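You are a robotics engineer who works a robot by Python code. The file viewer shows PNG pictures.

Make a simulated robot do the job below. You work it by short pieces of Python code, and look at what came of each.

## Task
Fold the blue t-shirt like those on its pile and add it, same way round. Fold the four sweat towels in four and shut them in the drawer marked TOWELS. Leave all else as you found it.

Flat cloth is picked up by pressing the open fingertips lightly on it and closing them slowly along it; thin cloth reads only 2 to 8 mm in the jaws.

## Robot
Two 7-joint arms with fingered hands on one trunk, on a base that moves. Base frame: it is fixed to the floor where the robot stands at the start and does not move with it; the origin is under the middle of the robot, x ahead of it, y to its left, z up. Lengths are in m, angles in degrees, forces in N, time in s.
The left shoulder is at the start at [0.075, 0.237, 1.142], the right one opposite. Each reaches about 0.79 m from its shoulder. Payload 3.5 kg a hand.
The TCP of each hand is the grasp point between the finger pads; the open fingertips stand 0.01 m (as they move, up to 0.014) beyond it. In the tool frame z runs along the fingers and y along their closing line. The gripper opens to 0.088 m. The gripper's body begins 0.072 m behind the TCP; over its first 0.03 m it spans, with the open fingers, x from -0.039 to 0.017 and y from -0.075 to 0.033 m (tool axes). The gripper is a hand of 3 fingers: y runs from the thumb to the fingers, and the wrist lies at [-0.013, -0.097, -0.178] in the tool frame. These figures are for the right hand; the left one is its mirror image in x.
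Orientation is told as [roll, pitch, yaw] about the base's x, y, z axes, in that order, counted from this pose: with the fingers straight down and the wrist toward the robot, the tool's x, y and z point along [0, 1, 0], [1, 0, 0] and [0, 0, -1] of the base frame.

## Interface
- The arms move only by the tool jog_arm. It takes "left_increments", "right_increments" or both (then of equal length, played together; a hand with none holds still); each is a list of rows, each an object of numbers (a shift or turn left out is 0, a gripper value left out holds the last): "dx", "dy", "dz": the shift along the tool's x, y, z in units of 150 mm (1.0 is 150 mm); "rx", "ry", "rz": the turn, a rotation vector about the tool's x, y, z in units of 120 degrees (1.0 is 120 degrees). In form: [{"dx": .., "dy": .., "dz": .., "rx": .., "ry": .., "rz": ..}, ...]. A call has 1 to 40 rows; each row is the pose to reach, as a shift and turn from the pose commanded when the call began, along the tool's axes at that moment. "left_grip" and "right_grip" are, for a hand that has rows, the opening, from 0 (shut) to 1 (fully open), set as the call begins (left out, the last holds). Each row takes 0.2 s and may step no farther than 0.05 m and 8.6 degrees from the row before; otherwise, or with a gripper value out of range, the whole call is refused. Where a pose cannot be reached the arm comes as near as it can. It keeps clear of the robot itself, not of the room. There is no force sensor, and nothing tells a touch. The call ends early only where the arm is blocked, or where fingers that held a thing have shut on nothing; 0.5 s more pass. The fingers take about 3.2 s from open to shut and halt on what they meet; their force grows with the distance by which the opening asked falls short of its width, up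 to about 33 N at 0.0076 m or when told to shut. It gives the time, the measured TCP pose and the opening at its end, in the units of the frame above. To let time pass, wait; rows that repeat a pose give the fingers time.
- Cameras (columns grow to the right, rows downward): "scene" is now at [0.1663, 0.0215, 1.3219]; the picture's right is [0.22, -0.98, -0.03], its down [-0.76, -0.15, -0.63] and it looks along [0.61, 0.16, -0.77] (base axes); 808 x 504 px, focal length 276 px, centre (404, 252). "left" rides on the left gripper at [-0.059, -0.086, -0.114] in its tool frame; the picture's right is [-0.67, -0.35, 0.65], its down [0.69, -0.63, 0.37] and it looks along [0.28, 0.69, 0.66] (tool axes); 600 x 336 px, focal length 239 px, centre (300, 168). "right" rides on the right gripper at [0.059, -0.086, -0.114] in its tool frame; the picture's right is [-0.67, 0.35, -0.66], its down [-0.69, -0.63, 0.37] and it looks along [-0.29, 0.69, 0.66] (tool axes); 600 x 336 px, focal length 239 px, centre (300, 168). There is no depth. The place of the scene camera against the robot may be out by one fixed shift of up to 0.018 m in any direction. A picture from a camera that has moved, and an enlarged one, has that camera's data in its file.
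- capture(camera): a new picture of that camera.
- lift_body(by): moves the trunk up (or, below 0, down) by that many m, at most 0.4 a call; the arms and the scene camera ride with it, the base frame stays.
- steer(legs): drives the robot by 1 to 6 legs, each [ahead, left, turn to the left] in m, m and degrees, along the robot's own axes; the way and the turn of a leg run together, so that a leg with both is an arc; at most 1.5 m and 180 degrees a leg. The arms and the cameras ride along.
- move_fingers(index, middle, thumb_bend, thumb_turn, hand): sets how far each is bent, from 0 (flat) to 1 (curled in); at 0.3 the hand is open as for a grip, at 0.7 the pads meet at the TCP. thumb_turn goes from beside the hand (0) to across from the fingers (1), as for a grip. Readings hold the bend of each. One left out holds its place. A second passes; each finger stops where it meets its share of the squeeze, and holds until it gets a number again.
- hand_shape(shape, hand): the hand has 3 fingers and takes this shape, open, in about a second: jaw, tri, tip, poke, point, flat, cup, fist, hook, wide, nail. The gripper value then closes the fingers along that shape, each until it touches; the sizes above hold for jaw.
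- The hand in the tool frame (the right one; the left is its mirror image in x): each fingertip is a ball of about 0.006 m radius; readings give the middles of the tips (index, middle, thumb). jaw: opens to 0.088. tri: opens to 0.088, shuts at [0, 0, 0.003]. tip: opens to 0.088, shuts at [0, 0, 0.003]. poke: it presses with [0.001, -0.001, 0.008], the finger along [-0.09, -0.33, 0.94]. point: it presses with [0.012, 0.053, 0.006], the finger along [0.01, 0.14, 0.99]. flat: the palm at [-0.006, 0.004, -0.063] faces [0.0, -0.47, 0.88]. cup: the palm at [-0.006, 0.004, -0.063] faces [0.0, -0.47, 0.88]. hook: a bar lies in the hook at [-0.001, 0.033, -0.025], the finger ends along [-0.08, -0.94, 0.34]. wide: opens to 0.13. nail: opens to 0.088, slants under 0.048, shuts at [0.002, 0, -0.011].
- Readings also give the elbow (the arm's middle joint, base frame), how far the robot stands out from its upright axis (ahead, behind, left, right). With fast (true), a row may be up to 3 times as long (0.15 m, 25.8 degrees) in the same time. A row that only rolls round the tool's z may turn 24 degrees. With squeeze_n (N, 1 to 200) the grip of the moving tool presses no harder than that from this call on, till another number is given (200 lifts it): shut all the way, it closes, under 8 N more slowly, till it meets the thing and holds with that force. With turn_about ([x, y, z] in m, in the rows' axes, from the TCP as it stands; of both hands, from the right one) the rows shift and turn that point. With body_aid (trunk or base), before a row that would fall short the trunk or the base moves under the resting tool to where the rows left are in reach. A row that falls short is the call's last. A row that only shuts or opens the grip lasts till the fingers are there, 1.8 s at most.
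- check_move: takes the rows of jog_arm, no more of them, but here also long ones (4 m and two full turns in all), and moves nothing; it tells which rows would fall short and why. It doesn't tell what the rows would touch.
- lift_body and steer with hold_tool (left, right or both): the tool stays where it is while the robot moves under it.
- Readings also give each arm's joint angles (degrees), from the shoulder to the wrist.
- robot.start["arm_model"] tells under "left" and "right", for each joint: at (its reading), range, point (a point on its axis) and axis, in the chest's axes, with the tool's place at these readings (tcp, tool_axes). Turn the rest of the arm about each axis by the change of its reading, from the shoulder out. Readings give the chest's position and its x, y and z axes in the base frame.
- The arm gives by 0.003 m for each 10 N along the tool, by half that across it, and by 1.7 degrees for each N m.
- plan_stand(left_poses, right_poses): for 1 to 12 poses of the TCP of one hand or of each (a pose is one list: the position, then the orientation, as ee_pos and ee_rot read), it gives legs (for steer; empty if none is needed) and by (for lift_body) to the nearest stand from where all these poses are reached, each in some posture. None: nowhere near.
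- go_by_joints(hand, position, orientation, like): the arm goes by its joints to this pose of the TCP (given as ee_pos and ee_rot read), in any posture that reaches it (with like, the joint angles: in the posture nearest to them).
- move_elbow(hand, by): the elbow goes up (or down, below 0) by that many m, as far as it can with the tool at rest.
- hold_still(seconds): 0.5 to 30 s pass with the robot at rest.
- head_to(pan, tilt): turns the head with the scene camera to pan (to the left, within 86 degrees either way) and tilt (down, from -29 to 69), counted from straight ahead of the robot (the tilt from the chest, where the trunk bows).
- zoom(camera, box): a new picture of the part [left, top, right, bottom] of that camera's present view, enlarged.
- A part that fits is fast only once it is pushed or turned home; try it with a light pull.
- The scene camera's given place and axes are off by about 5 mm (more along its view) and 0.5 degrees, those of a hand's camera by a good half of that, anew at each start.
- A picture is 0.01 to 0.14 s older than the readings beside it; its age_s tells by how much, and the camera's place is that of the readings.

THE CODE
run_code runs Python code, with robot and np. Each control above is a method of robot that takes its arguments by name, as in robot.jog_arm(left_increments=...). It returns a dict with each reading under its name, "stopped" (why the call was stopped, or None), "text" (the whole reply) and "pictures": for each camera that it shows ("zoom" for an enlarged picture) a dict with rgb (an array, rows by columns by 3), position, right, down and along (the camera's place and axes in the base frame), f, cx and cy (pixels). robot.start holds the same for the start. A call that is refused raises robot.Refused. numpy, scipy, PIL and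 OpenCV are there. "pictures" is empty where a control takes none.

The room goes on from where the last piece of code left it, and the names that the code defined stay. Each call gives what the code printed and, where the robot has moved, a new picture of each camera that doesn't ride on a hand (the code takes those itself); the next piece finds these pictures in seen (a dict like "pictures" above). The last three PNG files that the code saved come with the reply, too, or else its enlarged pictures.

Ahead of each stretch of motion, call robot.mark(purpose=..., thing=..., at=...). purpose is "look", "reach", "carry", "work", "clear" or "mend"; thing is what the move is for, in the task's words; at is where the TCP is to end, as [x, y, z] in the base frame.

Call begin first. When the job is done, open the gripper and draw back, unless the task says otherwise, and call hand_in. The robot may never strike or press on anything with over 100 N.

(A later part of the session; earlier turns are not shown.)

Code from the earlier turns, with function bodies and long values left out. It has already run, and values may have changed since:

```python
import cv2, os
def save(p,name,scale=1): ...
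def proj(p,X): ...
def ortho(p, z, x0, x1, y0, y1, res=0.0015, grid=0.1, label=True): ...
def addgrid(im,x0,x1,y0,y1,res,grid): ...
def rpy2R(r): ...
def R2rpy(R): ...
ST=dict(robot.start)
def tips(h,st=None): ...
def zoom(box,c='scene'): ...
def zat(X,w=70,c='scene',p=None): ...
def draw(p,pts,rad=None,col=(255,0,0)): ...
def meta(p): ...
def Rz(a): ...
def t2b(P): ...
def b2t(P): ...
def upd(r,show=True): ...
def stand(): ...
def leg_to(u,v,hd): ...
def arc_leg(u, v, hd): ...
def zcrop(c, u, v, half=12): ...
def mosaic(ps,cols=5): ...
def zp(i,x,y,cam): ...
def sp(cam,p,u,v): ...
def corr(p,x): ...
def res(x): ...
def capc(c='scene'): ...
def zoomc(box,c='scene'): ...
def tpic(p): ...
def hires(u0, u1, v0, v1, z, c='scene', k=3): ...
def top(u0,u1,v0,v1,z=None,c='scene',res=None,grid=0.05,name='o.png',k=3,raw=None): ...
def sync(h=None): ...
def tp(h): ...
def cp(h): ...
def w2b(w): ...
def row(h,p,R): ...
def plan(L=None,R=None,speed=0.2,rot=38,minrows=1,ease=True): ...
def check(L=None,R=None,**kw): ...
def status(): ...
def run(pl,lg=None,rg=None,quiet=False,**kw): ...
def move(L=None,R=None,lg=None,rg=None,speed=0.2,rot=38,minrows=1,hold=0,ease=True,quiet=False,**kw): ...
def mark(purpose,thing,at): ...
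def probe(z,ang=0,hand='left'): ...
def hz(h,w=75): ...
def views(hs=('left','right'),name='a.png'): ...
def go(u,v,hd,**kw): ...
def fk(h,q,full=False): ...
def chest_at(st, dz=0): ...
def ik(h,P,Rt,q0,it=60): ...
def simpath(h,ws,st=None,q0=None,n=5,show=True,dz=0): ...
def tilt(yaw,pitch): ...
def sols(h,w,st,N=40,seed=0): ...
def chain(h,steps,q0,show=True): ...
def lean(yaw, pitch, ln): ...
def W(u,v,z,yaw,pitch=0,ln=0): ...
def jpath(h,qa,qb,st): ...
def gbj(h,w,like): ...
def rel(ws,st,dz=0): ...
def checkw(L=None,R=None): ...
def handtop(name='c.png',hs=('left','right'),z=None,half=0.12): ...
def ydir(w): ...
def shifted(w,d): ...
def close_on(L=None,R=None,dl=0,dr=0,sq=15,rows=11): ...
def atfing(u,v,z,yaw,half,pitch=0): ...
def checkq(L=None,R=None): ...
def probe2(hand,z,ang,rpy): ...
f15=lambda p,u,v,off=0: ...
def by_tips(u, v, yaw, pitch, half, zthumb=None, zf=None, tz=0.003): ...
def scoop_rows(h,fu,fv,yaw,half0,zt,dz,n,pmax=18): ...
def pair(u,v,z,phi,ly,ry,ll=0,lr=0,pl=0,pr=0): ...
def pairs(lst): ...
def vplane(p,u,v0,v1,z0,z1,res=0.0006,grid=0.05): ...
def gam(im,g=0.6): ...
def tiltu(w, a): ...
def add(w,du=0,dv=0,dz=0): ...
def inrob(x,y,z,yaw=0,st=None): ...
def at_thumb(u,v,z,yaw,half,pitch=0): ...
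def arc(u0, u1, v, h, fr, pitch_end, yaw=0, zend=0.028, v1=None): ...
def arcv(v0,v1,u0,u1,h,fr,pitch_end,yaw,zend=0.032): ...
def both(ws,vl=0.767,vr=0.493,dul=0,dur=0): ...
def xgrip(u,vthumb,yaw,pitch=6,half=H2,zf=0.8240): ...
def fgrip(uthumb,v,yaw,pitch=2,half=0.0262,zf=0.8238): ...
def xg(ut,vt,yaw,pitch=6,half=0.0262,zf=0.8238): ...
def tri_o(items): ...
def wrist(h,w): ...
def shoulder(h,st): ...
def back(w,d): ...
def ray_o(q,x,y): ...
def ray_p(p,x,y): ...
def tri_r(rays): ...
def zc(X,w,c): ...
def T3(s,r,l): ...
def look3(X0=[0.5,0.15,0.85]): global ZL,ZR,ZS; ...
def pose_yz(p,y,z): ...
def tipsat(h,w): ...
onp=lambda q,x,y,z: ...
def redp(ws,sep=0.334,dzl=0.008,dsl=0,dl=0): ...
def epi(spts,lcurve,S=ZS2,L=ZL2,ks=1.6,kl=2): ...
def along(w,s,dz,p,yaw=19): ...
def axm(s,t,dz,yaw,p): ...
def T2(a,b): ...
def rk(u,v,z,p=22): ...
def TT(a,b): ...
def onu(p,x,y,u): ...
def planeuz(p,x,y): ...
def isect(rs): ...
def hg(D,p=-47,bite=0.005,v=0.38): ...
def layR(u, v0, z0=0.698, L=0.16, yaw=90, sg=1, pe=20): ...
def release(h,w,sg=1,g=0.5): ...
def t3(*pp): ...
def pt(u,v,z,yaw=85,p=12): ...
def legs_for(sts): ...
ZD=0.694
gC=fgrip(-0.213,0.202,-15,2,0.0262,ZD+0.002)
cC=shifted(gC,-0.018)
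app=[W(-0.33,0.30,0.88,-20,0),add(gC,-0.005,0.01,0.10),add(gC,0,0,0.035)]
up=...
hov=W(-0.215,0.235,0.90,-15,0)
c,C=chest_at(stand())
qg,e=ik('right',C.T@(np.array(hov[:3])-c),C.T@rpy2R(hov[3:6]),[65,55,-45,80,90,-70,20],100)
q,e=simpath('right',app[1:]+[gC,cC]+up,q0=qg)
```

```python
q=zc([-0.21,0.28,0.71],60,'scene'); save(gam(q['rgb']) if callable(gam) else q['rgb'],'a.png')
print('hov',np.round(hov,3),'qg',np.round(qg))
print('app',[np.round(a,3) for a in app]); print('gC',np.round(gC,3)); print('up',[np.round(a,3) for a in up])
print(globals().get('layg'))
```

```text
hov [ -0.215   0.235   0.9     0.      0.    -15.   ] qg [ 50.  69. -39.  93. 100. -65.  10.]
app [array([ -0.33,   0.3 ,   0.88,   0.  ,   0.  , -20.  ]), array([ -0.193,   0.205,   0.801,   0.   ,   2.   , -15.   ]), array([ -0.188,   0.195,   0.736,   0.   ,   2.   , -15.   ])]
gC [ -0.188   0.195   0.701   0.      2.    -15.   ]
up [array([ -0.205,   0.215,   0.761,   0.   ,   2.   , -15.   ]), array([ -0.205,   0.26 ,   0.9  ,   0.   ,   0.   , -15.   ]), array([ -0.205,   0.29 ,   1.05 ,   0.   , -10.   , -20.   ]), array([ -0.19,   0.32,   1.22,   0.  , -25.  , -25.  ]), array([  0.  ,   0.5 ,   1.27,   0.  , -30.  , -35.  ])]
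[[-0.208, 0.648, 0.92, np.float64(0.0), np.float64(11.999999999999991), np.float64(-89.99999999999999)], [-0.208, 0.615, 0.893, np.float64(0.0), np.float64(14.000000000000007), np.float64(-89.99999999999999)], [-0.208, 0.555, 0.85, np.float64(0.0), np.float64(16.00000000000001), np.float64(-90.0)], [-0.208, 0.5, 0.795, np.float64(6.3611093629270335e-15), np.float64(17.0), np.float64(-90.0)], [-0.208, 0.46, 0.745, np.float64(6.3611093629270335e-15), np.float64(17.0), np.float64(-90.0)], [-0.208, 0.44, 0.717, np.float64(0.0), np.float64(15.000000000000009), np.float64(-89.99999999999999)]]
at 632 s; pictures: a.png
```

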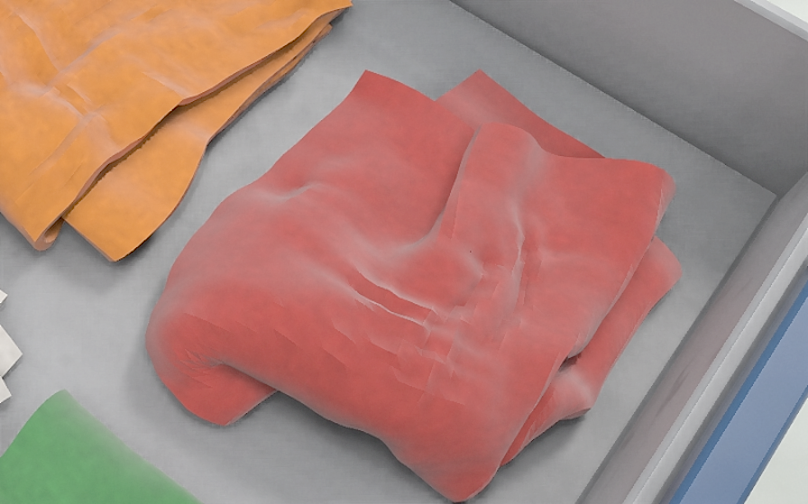

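```python
mark('mend','red sweat towel',hov)
r=gbj('right',hov,qg)
print(r['stopped'])
p=capc('right'); save(p,'b.png',2)
top(-0.35,0.0,0.10,0.50,z=0.705,name='o.png')
```

```text
left at [  0.06     0.6797   0.9599  -0.1      4.9    -68.2   ] err mm [0. 0. 0.] w 0.0357 elbow [0.19  1.004 1.192] [80.6, 85.3, -70.1, 143.7, 84.6, -78.1, 90.6]
right at [ -0.2145   0.2338   0.8996   0.2      0.2    -15.2   ] err mm [0. 0. 0.] w 0.0 elbow [-0.57   0.377  1.077] [50.1, 69.7, -38.6, 93.7, 100.0, -64.8, 10.7]
t 635.6 stand [ -0.3366   0.8605 -51.2   ] chest [-0.324   0.8484  1.1386] [-0.216, 0.238]
None
at 636 s; pictures: scene, b.png, o.png
```

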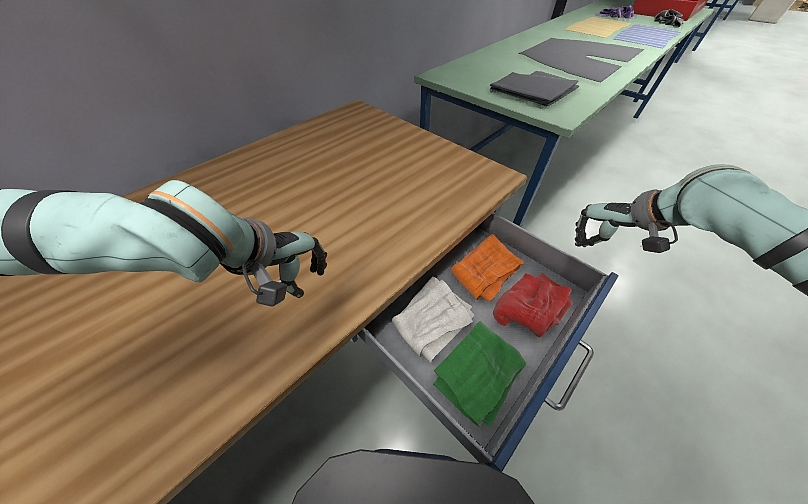

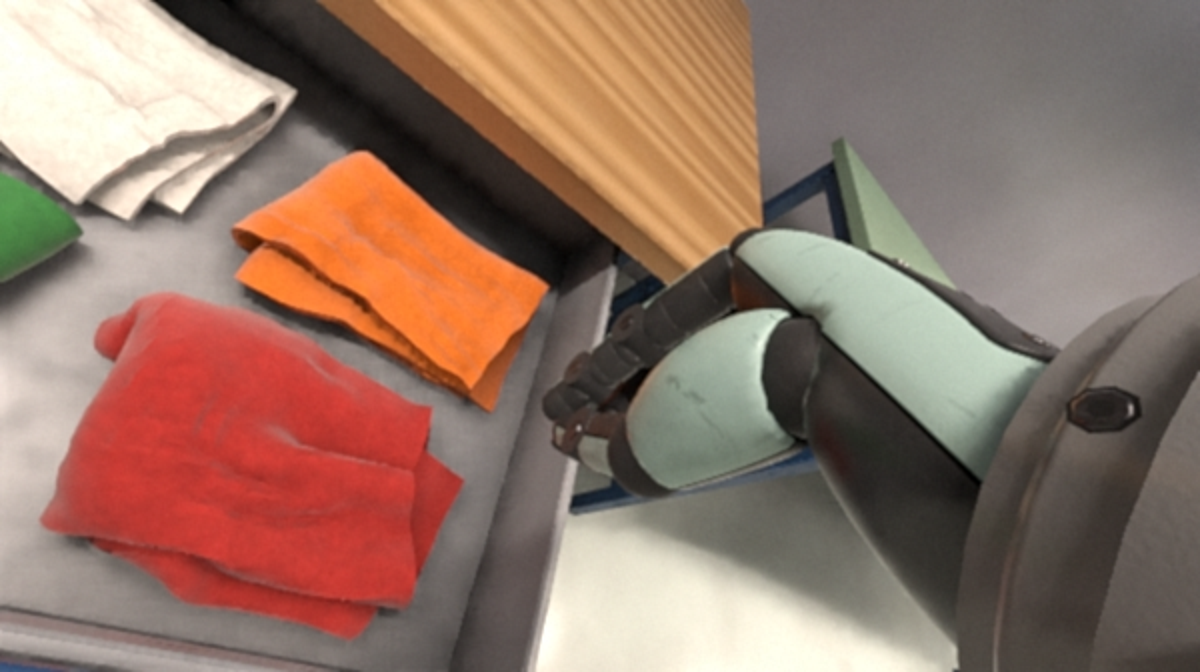

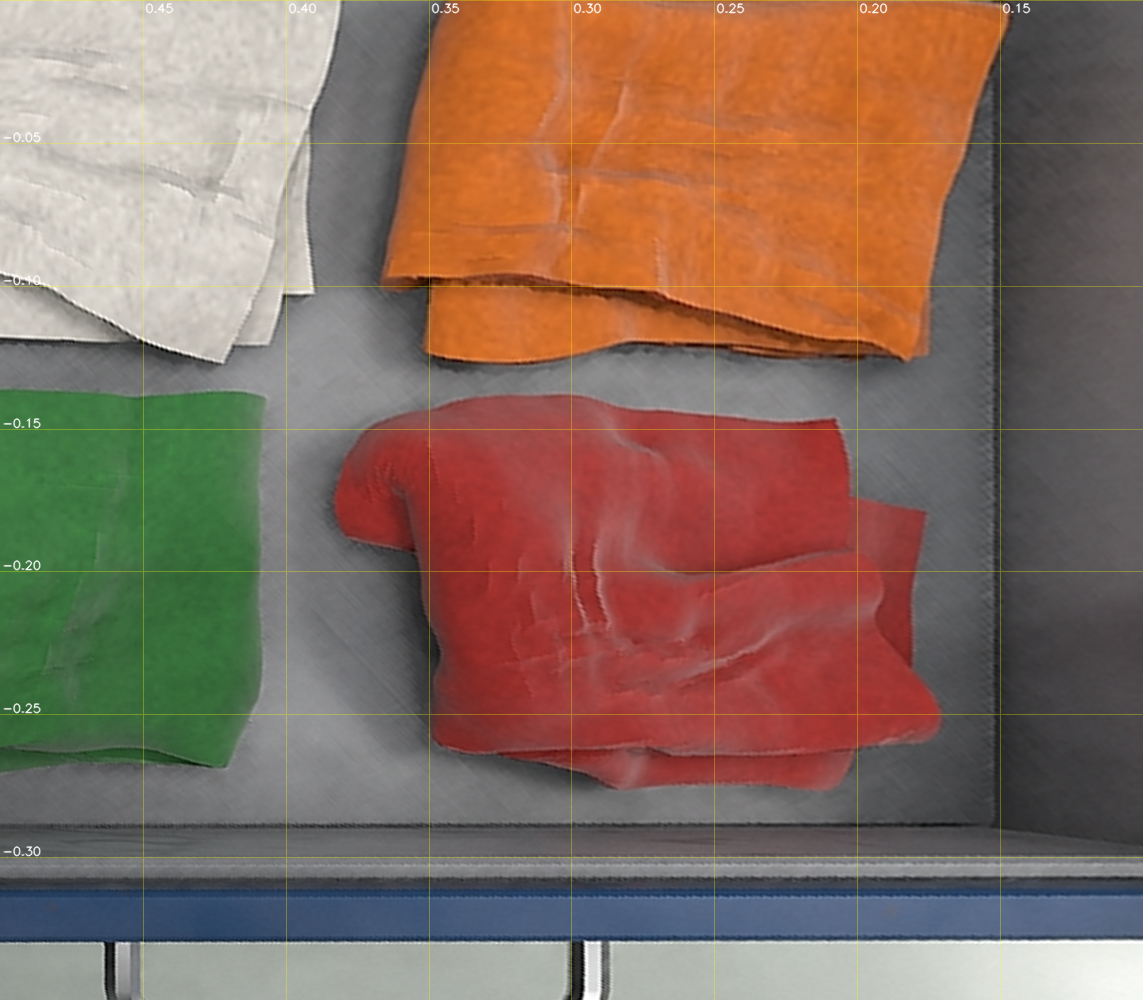

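```python
ph=tpic(p)
ps=tpic(capc('scene'))
def sray(u,v,z): 
    o=ps['position']; d=np.array([u,v,z])-o; return (o,d/np.linalg.norm(d))
for nm,(x,y),(u,v) in [('L1',(431,406),(-0.147,0.208)),('L3',(463,479),(-0.179,0.176))]:
    print(nm,tri_r([ray_p(ph,x/2,y/2),sray(u,v,0.705)]))
handtop('c.png',hs=('right',),z=0.70)
o=ortho(ph,0.70,-0.31,-0.09,0.12,0.40,0.0003,0.025); save(o,'c.png')
print(onp(ph,415,470,0.705),onp(ph,415,590,0.71),onp(ph,463,479,0.698))
```

```text
L1 (array([-0.1515,  0.228 ,  0.726 ]), [0.0026, 0.0026])
L3 (array([-0.1819,  0.186 ,  0.7135]), [0.0029, 0.0029])
[-0.1881  0.217   0.705 ] [-0.2517  0.1919  0.71  ] [-0.1797  0.1814  0.698 ]
at 636 s; pictures: c.png
```

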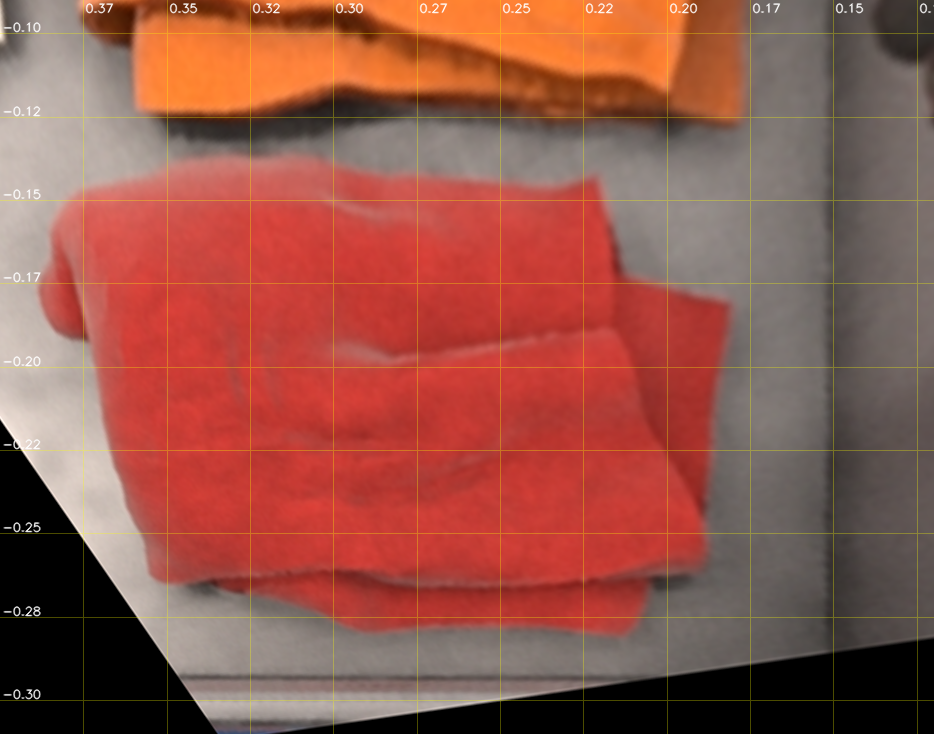

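```python
gC=fgrip(-0.211,0.200,-15,2,0.0262,ZD+0.002)
a1=add(gC,-0.003,0.008,0.10); a2=add(gC,0,0,0.035)
simpath('right',[a1,a2,gC])
mark('reach','red sweat towel',gC)
move(R=[a1,a2],rg=0.48,speed=0.12)
print(b2t(tips('right')).round(4))
p=capc('right'); save(p,'b.png',2)
save(zc([-0.19,0.2,0.71],45,'scene')['rgb'],'a.png')
```

```text
r [ -0.189   0.201   0.801   0.      2.    -15.   ] [ 51.  54. -42.  71.  95. -60.  -5.] err 0.000 elbow [-0.51  0.38  1.02]
r [ -0.186   0.193   0.736   0.      2.    -15.   ] [ 50.  46. -42.  57.  95. -54. -17.] err 0.000 elbow [-0.48  0.39  0.99]
r [ -0.186   0.193   0.701   0.      2.    -15.   ] [ 49.  41. -41.  49.  95. -51. -25.] err 0.000 elbow [-0.46  0.4   0.98]
left at [  0.0601   0.6799   0.9598  -0.2      4.9    -68.2   ] err mm [ 0.1  0.2 -0.1] w 0.0357 elbow [0.19  1.004 1.192] [80.5, 85.3, -70.1, 143.8, 84.6, -78.1, 90.6]
right at [ -0.1853   0.1934   0.7357  -0.3      1.6    -14.7   ] err mm [0.2 0.2 0.1] w 0.0418 elbow [-0.486  0.394  0.99 ] [48.8, 46.7, -41.2, 59.6, 93.8, -53.6, -16.5]
t 638.1 stand [ -0.3366   0.8605 -51.2   ] chest [-0.3237  0.8485  1.1386] [-0.216, 0.238]
[[-0.1584  0.1914  0.7312]
 [-0.1622  0.1779  0.731 ]
 [-0.2131  0.1998  0.7338]]
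at 638 s; pictures: scene, b.png, a.png
```

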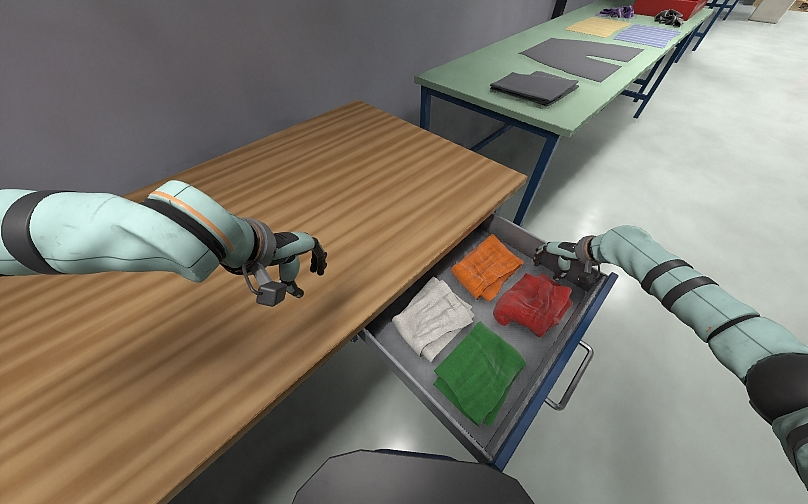

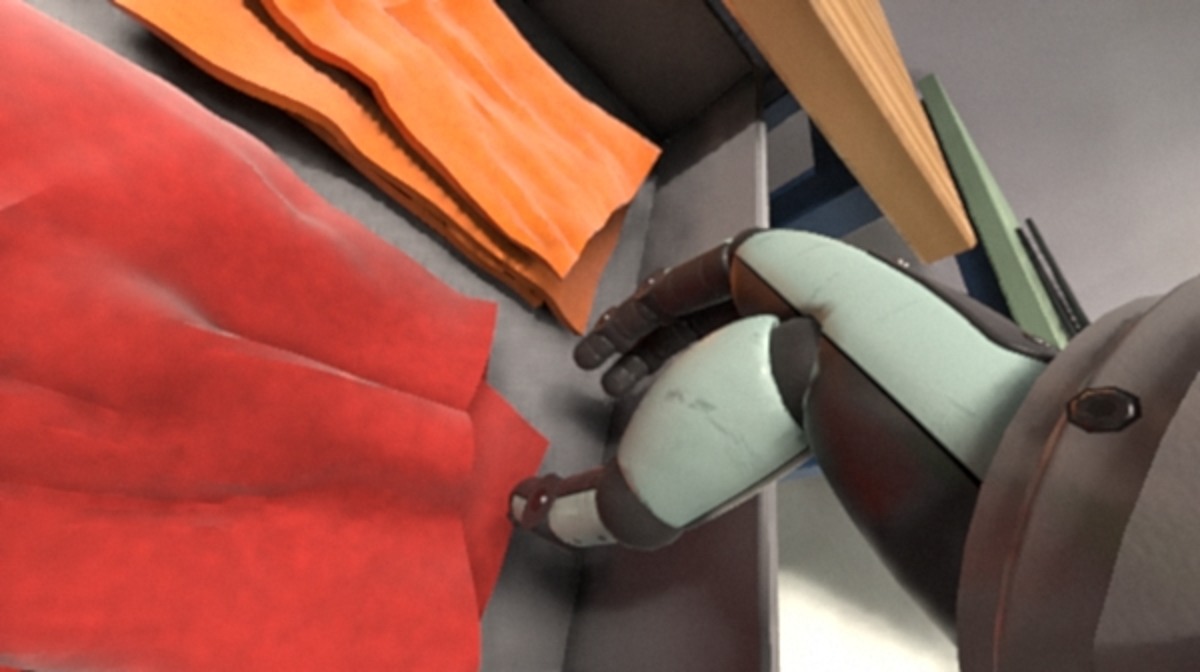

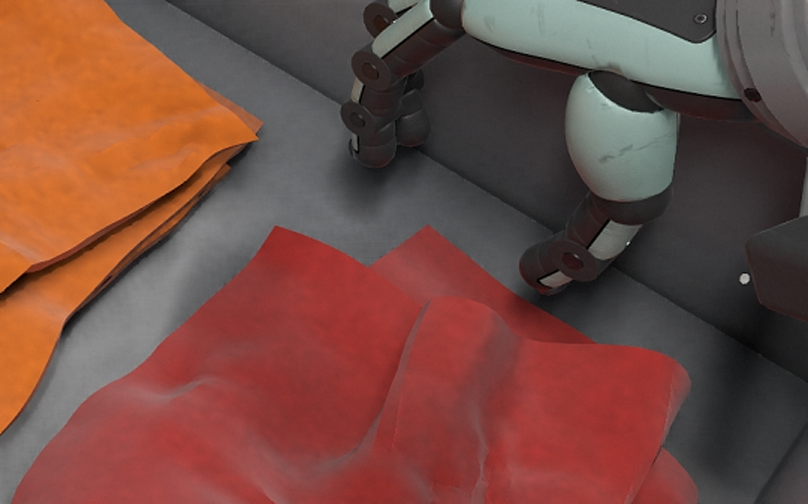

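```python
ph2=tpic(p)
print('L1',t3((ph,431,406),(ph2,496,303)))
print('L3',t3((ph,463,479),(ph2,549,442)))
print('tuck',t3((ph,414,470),(ph2,467,411)))
for z in (0.697,0.72):
    print(z,[np.round(proj(ph2,np.array([-0.213,0.2,z])),0)*2])
for xy in [(472,480),(464,520),(478,610)]:
    print(xy,onp(ph2,*xy,0.72),onp(ph2,*xy,0.73))
```

```text
L1 (array([-0.1519,  0.2278,  0.7209]), [0.0003, 0.0003])
L3 (array([-0.1838,  0.1864,  0.7103]), [0.0002, 0.0002])
tuck (array([-0.1949,  0.2247,  0.7272]), [0.0005, 0.0005])
0.697 [array([472., 514.])]
0.72 [array([508., 506.])]
(472, 480) [-0.2098  0.2136  0.72  ] [-0.2129  0.2179  0.73  ]
(464, 520) [-0.2207  0.2119  0.72  ] [-0.2229  0.2163  0.73  ]
(478, 610) [-0.2404  0.1997  0.72  ] [-0.2411  0.205   0.73  ]
at 638 s; pictures: none, as the robot has not moved
```

```python
gC=fgrip(-0.214,0.203,-15,2,0.0262,ZD+0.002)
move(R=[gC],speed=0.08)
print(b2t(tips('right')).round(4))
p=capc('right'); im1=p['rgb']
close_on(R=gC,dr=-0.018)
print(b2t(tips('right')).round(4))
p=capc('right'); save(np.vstack([cv2.resize(im1,(1200,672)),cv2.resize(p['rgb'],(1200,672))]),'b.png')
save(zc([-0.19,0.2,0.71],45,'scene')['rgb'],'a.png')
```

```text
left at [  0.0601   0.6814   0.9601  -0.2      4.8    -68.2   ] err mm [0.1 1.7 0.2] w 0.0357 elbow [0.19  1.004 1.192] [80.5, 85.3, -70.1, 143.7, 84.5, -78.1, 90.6]
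right at [ -0.188    0.197    0.7057  -0.4      1.7    -14.8   ] err mm [0.5 0.9 5.1] w 0.0418 elbow [-0.475  0.402  0.977] [47.8, 43.2, -40.7, 54.1, 93.7, -50.9, -22.2]
t 639.2 stand [ -0.3366   0.8605 -51.2   ] chest [-0.324   0.8504  1.1388] [-0.216, 0.238]
[[-0.1611  0.195   0.7012]
 [-0.165   0.1815  0.701 ]
 [-0.2158  0.2034  0.7039]]
left at [  0.0603   0.6807   0.9599  -0.2      4.8    -68.2   ] err mm [0.3 1.  0. ] w 0.0357 elbow [0.19  1.004 1.192] [80.5, 85.3, -70.1, 143.6, 84.6, -78.1, 90.5]
right at [ -0.2034   0.2007   0.7058  -0.4      1.8    -14.8   ] err mm [ 2.5 -0.1  5.2] w 0.0 elbow [-0.494  0.403  0.976] [45.3, 45.9, -40.3, 58.5, 93.3, -50.7, -20.7]
t 641.9 stand [ -0.3366   0.8605 -51.2   ] chest [-0.3238  0.8499  1.1386] [-0.216, 0.238]
[[-0.2021  0.2059  0.7026]
 [-0.2046  0.1928  0.7027]
 [-0.2166  0.2047  0.7047]]
at 642 s; pictures: scene, b.png, a.png
```

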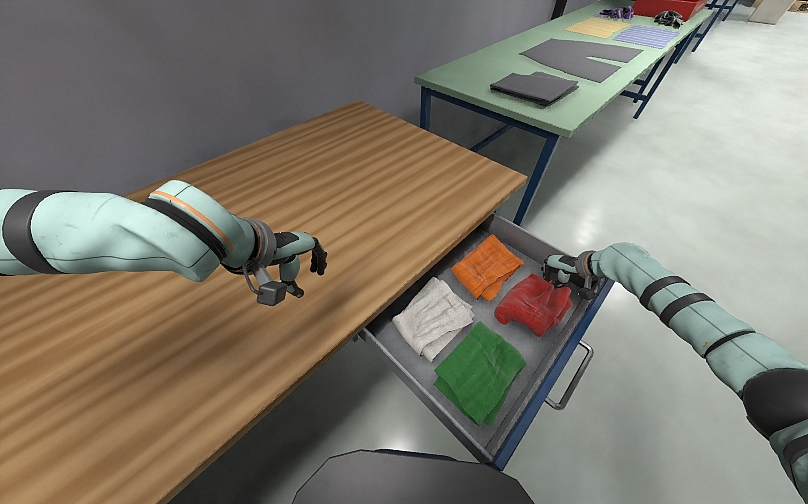

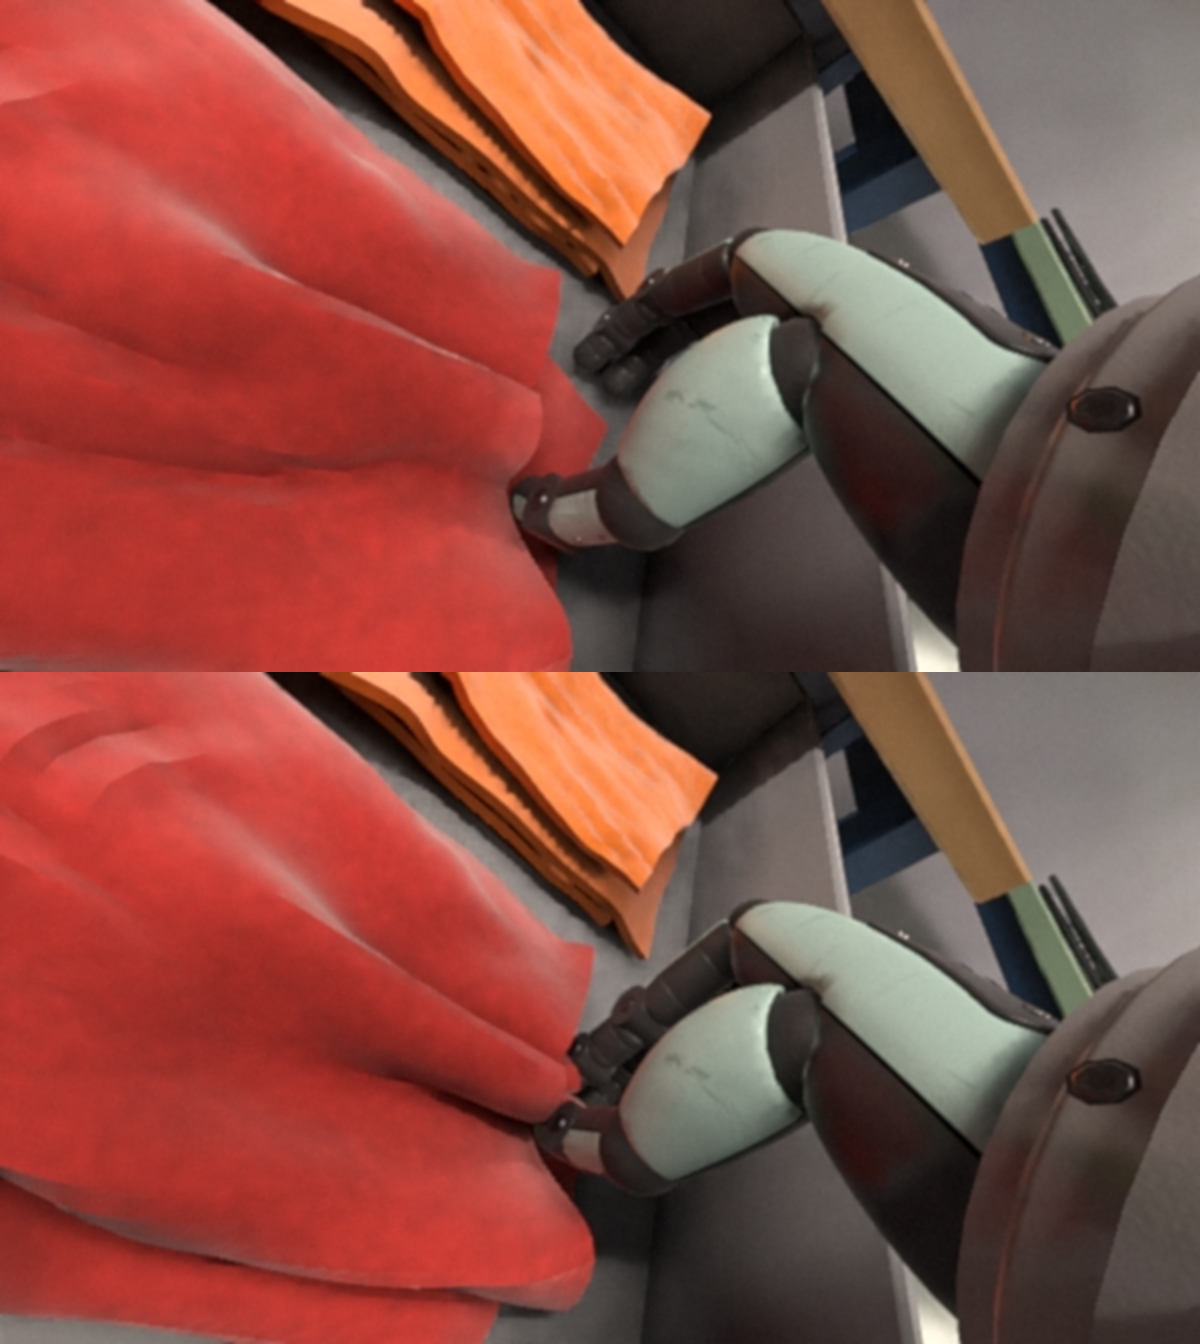

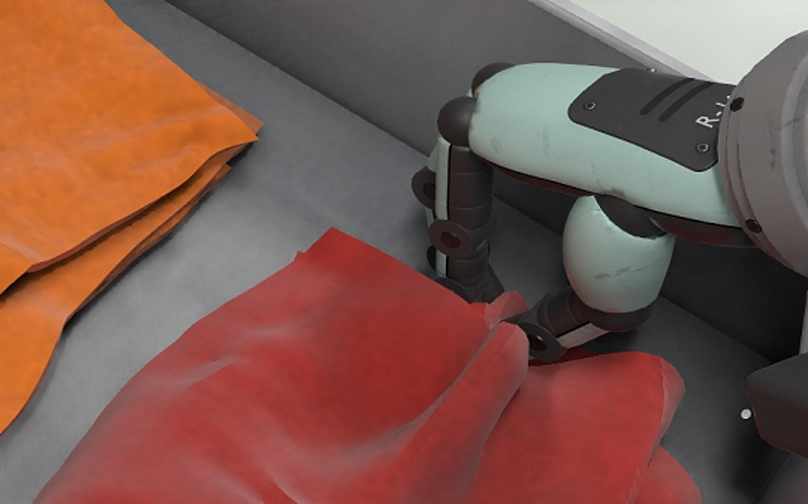

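```python
mark('carry','red sweat towel',up[1])
move(R=[W(-0.204,0.205,0.74,-15,2),W(-0.204,0.222,0.80,-15,2)],speed=0.10)
T_=b2t(tips('right')); print(T_.round(4), np.linalg.norm(T_[0]-T_[2]))
p=capc('right'); save(p,'b.png',2)
save(zc([-0.2,0.24,0.75],60,'scene')['rgb'],'a.png')
```

```text
left at [  0.06     0.6798   0.9599  -0.2      4.9    -68.2   ] err mm [0.  0.1 0. ] w 0.0357 elbow [0.19  1.004 1.192] [80.6, 85.3, -70.1, 143.7, 84.6, -78.1, 90.6]
right at [ -0.2043   0.223    0.8012  -0.4      1.8    -14.8   ] err mm [-0.3  1.   1.2] w 0.0 elbow [-0.54   0.385  1.025] [46.6, 59.2, -41.9, 81.6, 92.2, -57.7, 1.0]
t 643.8 stand [ -0.3366   0.8605 -51.2   ] chest [-0.3239  0.8484  1.1384] [-0.216, 0.238]
[[-0.2042  0.2286  0.7982]
 [-0.2066  0.2149  0.797 ]
 [-0.2175  0.2269  0.8001]] 0.013546217184144014
at 644 s; pictures: scene, b.png, a.png
```

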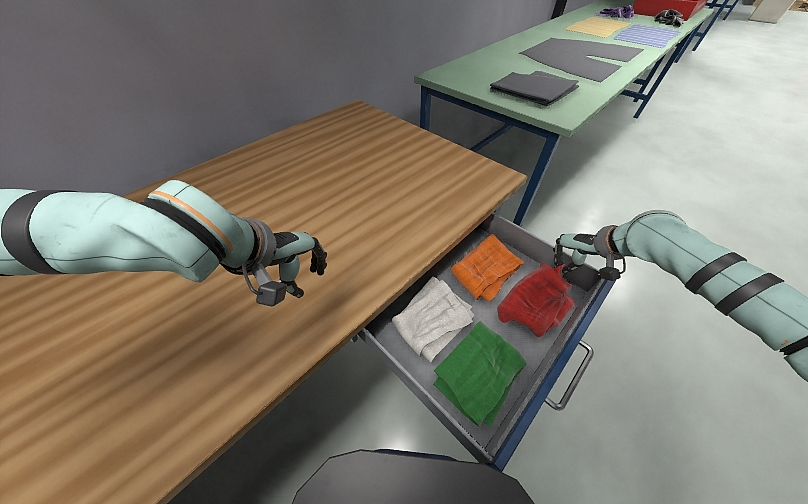

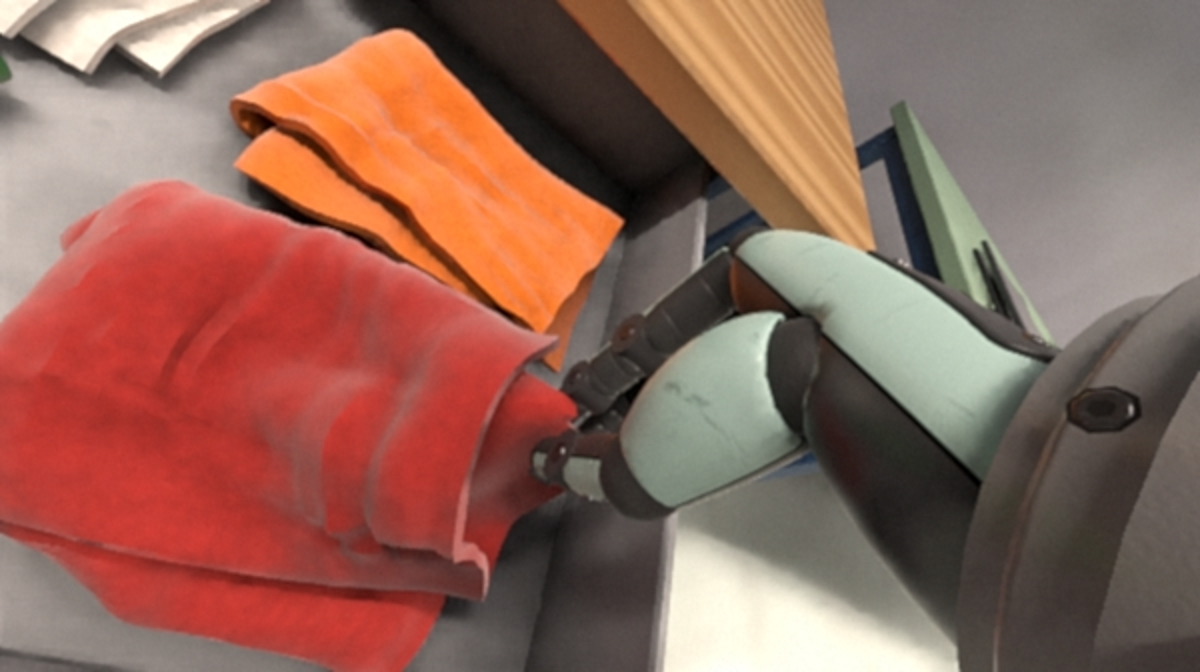

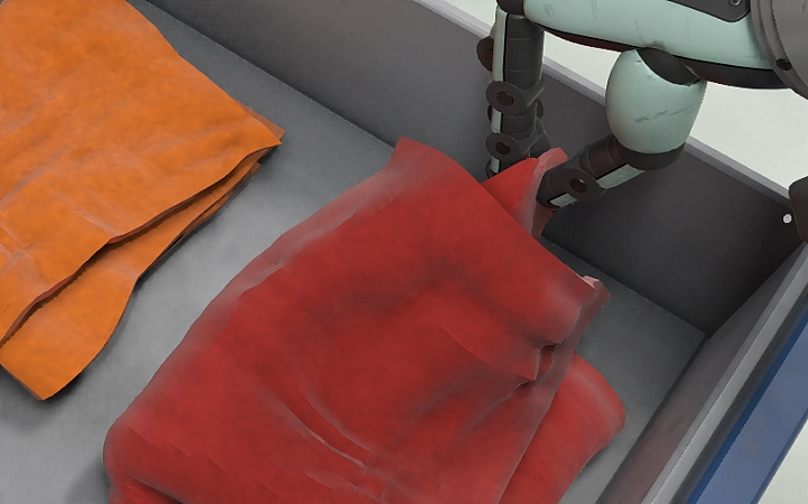

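```python
ws=[W(-0.207,0.235,0.90,-15,0),W(-0.207,0.255,1.00,-18,-7)]
simpath('right',ws)
move(R=ws,speed=0.13)
p=capc('right'); save(p,'b.png',2)
save(zc([-0.2,0.28,0.82],90,'scene')['rgb'],'a.png')
```

```text
r [ -0.207   0.235   0.9     0.      0.    -15.   ] [ 51.  68. -39.  92.  99. -65.  11.] err 0.000 elbow [-0.56  0.38  1.07]
r [ -0.207   0.255   1.      0.     -7.    -18.   ] [ 54.  77. -34. 104. 102. -65.  22.] err 0.000 elbow [-0.59  0.38  1.12]
left at [  0.0599   0.6797   0.9598  -0.2      4.9    -68.2   ] err mm [-0.1  0.  -0.1] w 0.0357 elbow [0.19  1.004 1.192] [80.6, 85.3, -70.1, 143.7, 84.6, -78.1, 90.6]
right at [ -0.2081   0.2563   1.0009  -0.4     -7.1    -17.7   ] err mm [-1.1  1.3  0.9] w 0.0 elbow [-0.593  0.379  1.122] [53.6, 78.4, -33.5, 105.1, 102.2, -65.0, 22.3]
t 646.5 stand [ -0.3366   0.8605 -51.2   ] chest [-0.3241  0.8485  1.1384] [-0.216, 0.238]
at 649 s; pictures: scene, b.png, a.png
```

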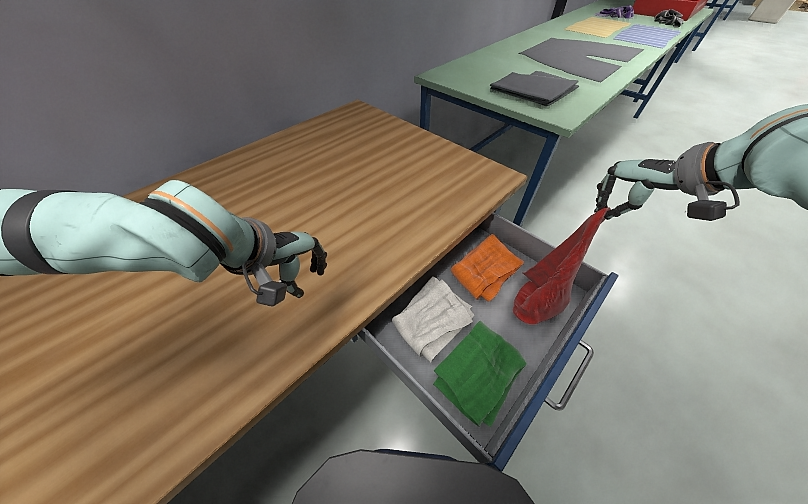

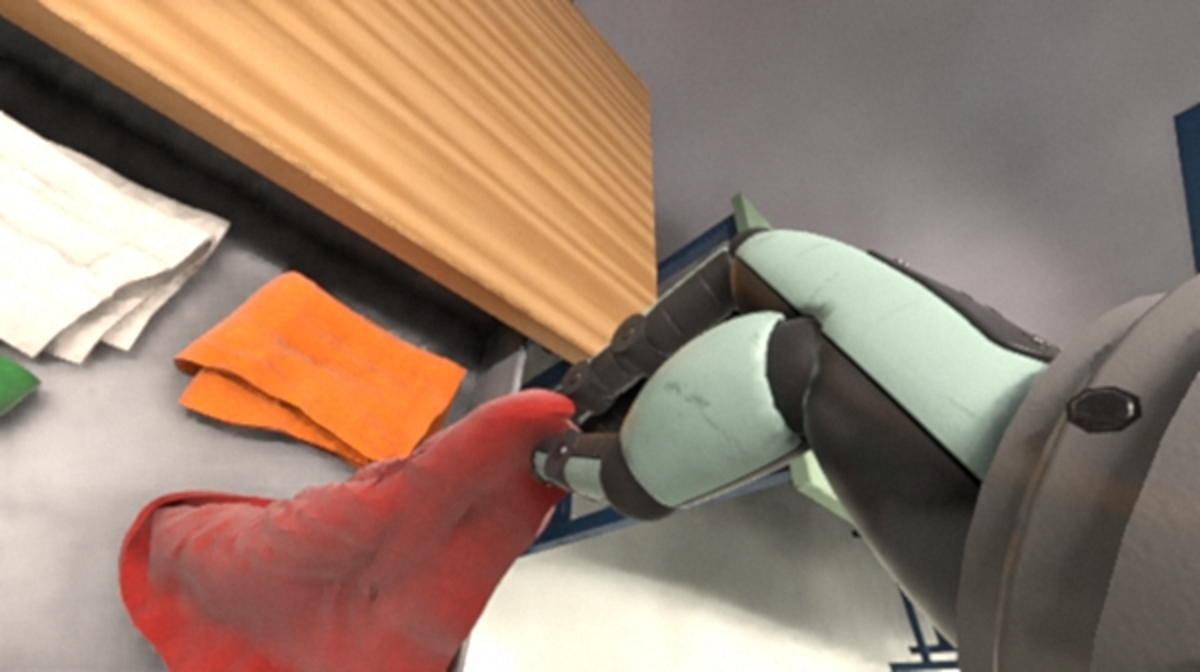

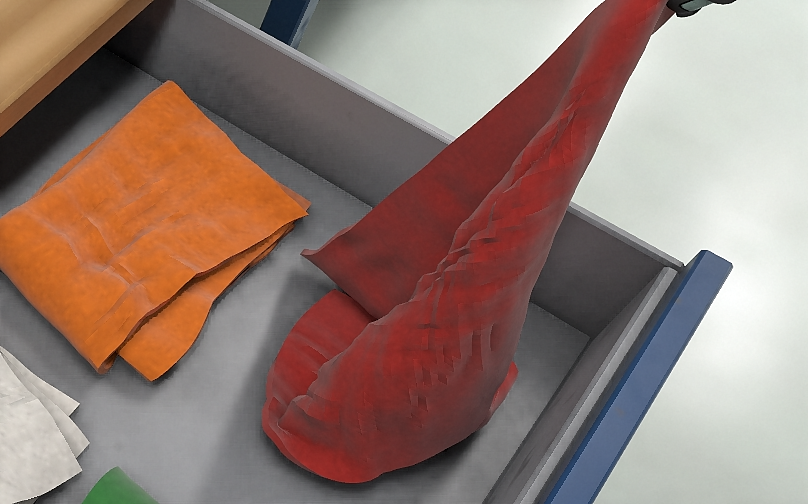

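```python
ws=[W(-0.207,0.285,1.10,-20,-15),W(-0.19,0.32,1.23,-25,-25)]
simpath('right',ws)
move(R=ws,speed=0.15)
p=capc('right'); save(p,'b.png',2)
save(zc([-0.19,0.32,1.0],150,'scene')['rgb'],'a.png')
save(capc('left'),'c.png',2)
```

```text
r [ -0.207   0.285   1.1     0.    -15.    -20.   ] [ 59.  85. -28. 112. 106. -65.  32.] err 0.000 elbow [-0.61  0.39  1.16]
r [ -0.19   0.32   1.23   0.   -25.   -25.  ] [ 77.  86. -27. 114. 106. -74.  50.] err 0.000 elbow [-0.59  0.38  1.2 ]
left at [  0.0599   0.6798   0.9598  -0.2      4.9    -68.2   ] err mm [-0.1  0.1 -0.1] w 0.0357 elbow [0.19  1.004 1.192] [80.6, 85.3, -70.1, 143.7, 84.6, -78.1, 90.6]
right at [ -0.1918   0.3227   1.2305   0.1    -25.1    -24.7   ] err mm [-1.8  2.7  0.5] w 0.0 elbow [-0.595  0.386  1.206] [76.6, 86.9, -26.7, 115.0, 106.7, -74.0, 50.1]
t 652.2 stand [ -0.3366   0.8605 -51.2   ] chest [-0.3242  0.8488  1.1385] [-0.216, 0.238]
at 656 s; pictures: scene, b.png, a.png, c.png
```

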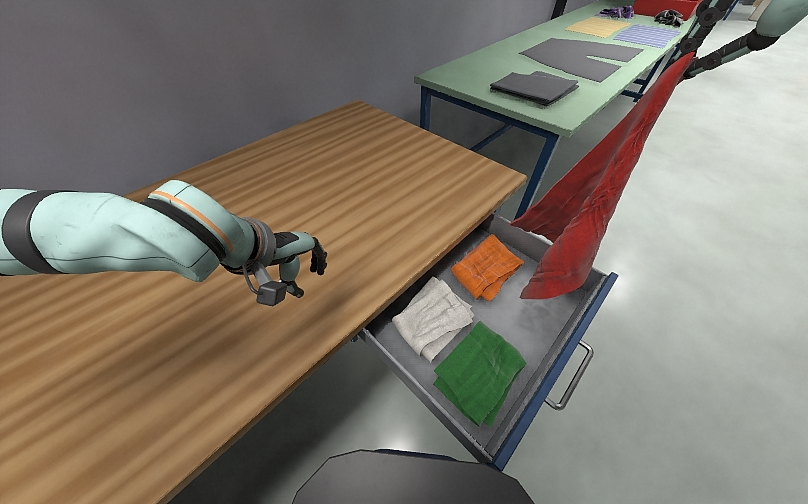

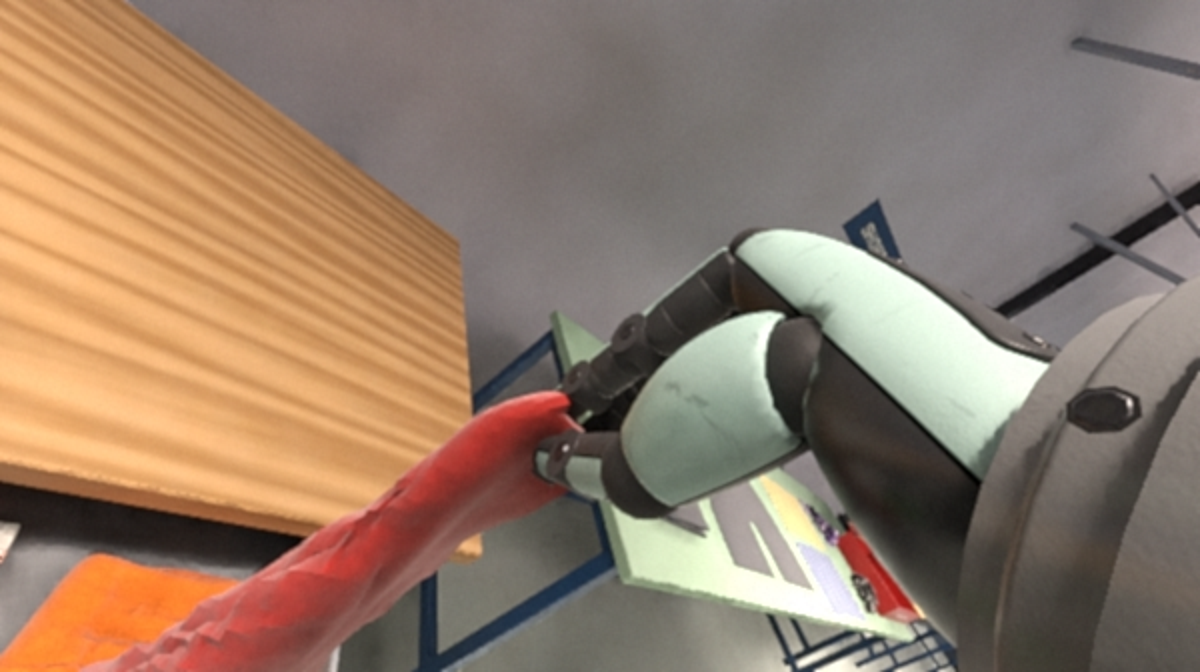

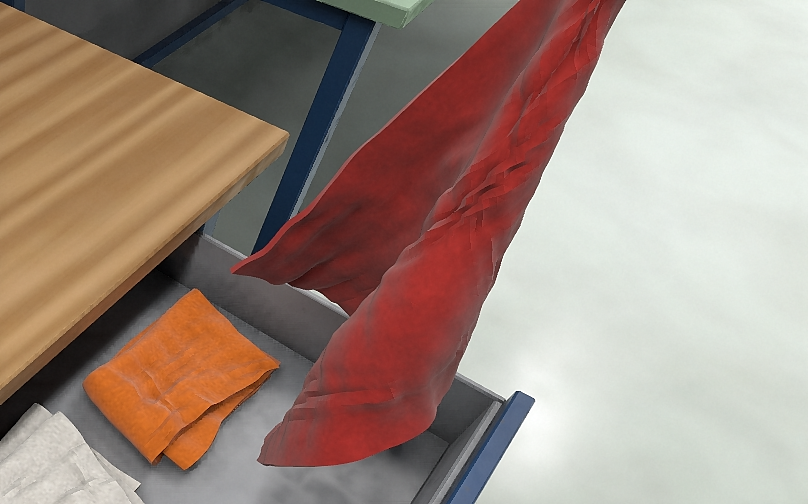

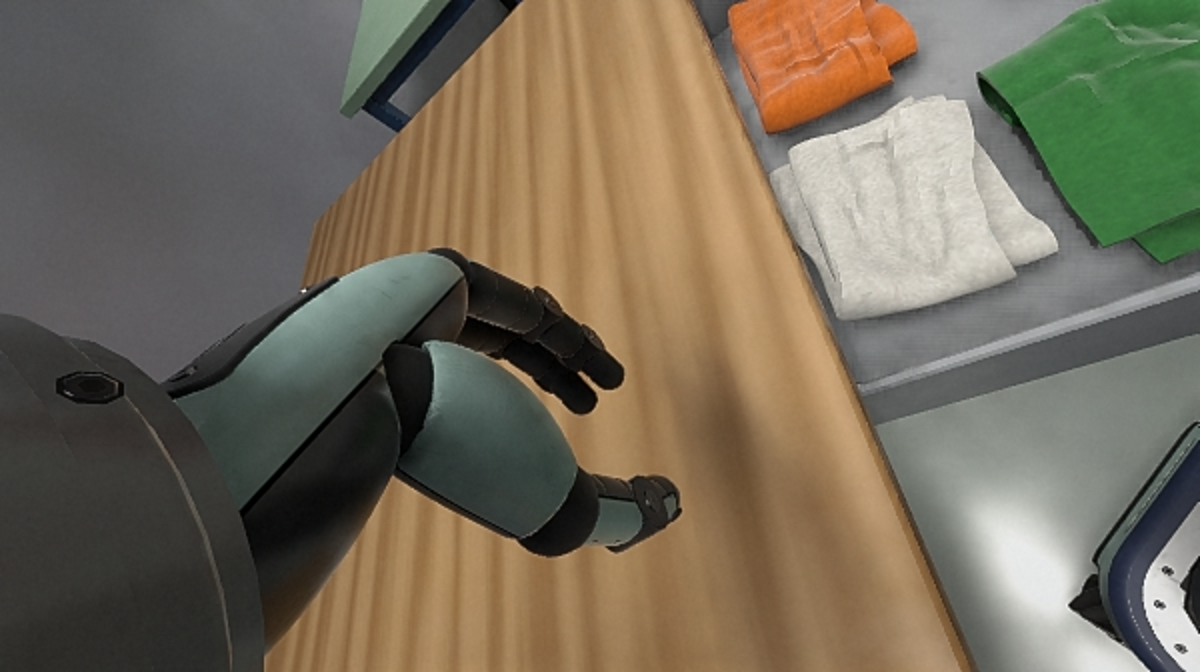

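```python
qz=zc([-0.19,0.32,1.0],150,'scene')
A=tp('right')[:3]
for nm,xy in [('left corner',(232,271)),('low corner',(258,460)),('bulge',(437,420))]:
    o,d=ray_p(qz,*xy)
    for s in np.arange(0.45,0.80,0.05):
        X=o+d*s; print(nm,X.round(3),round(np.linalg.norm(X-A),3))
q2=zc([-0.17,0.33,0.92],75,'scene'); save(gam(q2['rgb']),'a.png',1.5)
```

```text
left corner [-0.119  0.42   1.02 ] 0.243
left corner [-0.108  0.385  0.986] 0.266
left corner [-0.097  0.35   0.952] 0.295
left corner [-0.086  0.315  0.918] 0.33
left corner [-0.075  0.28   0.884] 0.368
left corner [-0.064  0.245  0.85 ] 0.408
left corner [-0.053  0.21   0.816] 0.451
low corner [-0.188  0.475  0.96 ] 0.31
low corner [-0.184  0.446  0.92 ] 0.335
low corner [-0.181  0.418  0.879] 0.364
low corner [-0.178  0.389  0.838] 0.398
low corner [-0.174  0.36   0.798] 0.435
low corner [-0.171  0.331  0.757] 0.474
low corner [-0.168  0.302  0.716] 0.515
bulge [-0.244  0.423  1.004] 0.254
bulge [-0.247  0.388  0.968] 0.276
bulge [-0.25   0.354  0.932] 0.306
bulge [-0.253  0.319  0.896] 0.34
bulge [-0.256  0.284  0.86 ] 0.378
bulge [-0.259  0.249  0.824] 0.418
bulge [-0.262  0.215  0.788] 0.46
at 659 s; pictures: a.png
```

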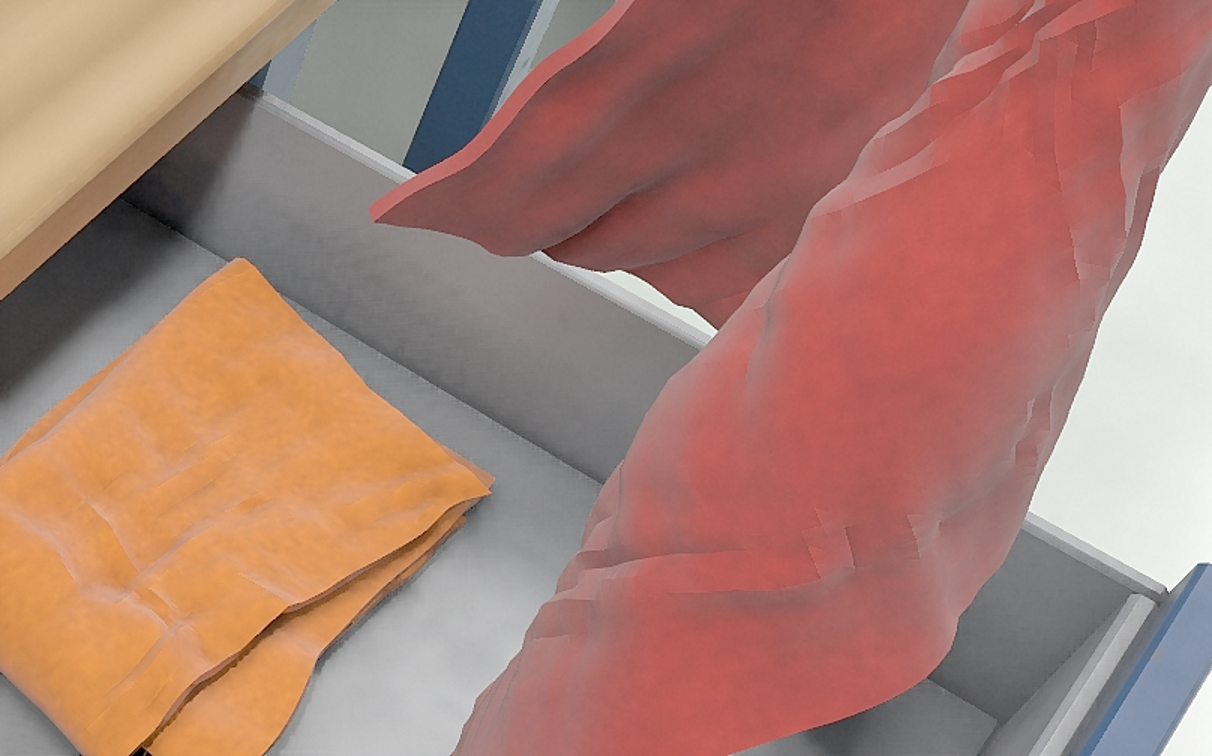

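```python
stW=np.array([-0.36,0.90,0.0])
Rw=W(0.17,0.74,1.27,20,-30); Lw=W(0.11,1.02,1.00,-65,-35)
Rn,Ln=rel([Rw,Lw],stW); print(np.round(Rn,3),np.round(Ln,3))
simpath('right',[Rn]); simpath('left',[Ln])
print(checkq([Ln],[Rn]))
print(legs_for([stW])); print({k:v for k,v in ST.items() if 'out' in k or 'axis' in k})
```

```text
[ -0.129   0.347   1.27   -0.    -30.    -31.2  ] [   0.051    0.569    1.      -0.     -35.    -116.2  ]
r [ -0.129   0.347   1.27   -0.    -30.    -31.2  ] [ 92.  74. -36. 113.  94. -86.  70.] err 0.000 elbow [-0.52  0.37  1.22]
l [   0.051    0.569    1.      -0.     -35.    -116.2  ] [ 36.  58. -20. 119. 106. -49. -11.] err 0.000 elbow [0.16 1.   1.  ]
every row is in reach
[[-0.039515930736875246, 0.026396516475126995, 51.2]]
{'stands out': [0.54, 0.25, 0.56, 0.57], "left joints allow a turn about the tool's z of": [120.0, -50.0], "right joints allow a turn about the tool's z of": [90.0, -80.0], 'left hand out of reach, approached as far as the arm can': 'row 5 (row 5: the arm is stretched; short by 0.004 m and 0.0 degrees)', 'right hand out of reach, approached as far as the arm can': "row 6 (row 6: the arm would meet the robot's body; short by 0.003 m and 1.0 degrees)"}
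at 659 s; pictures: scene
```

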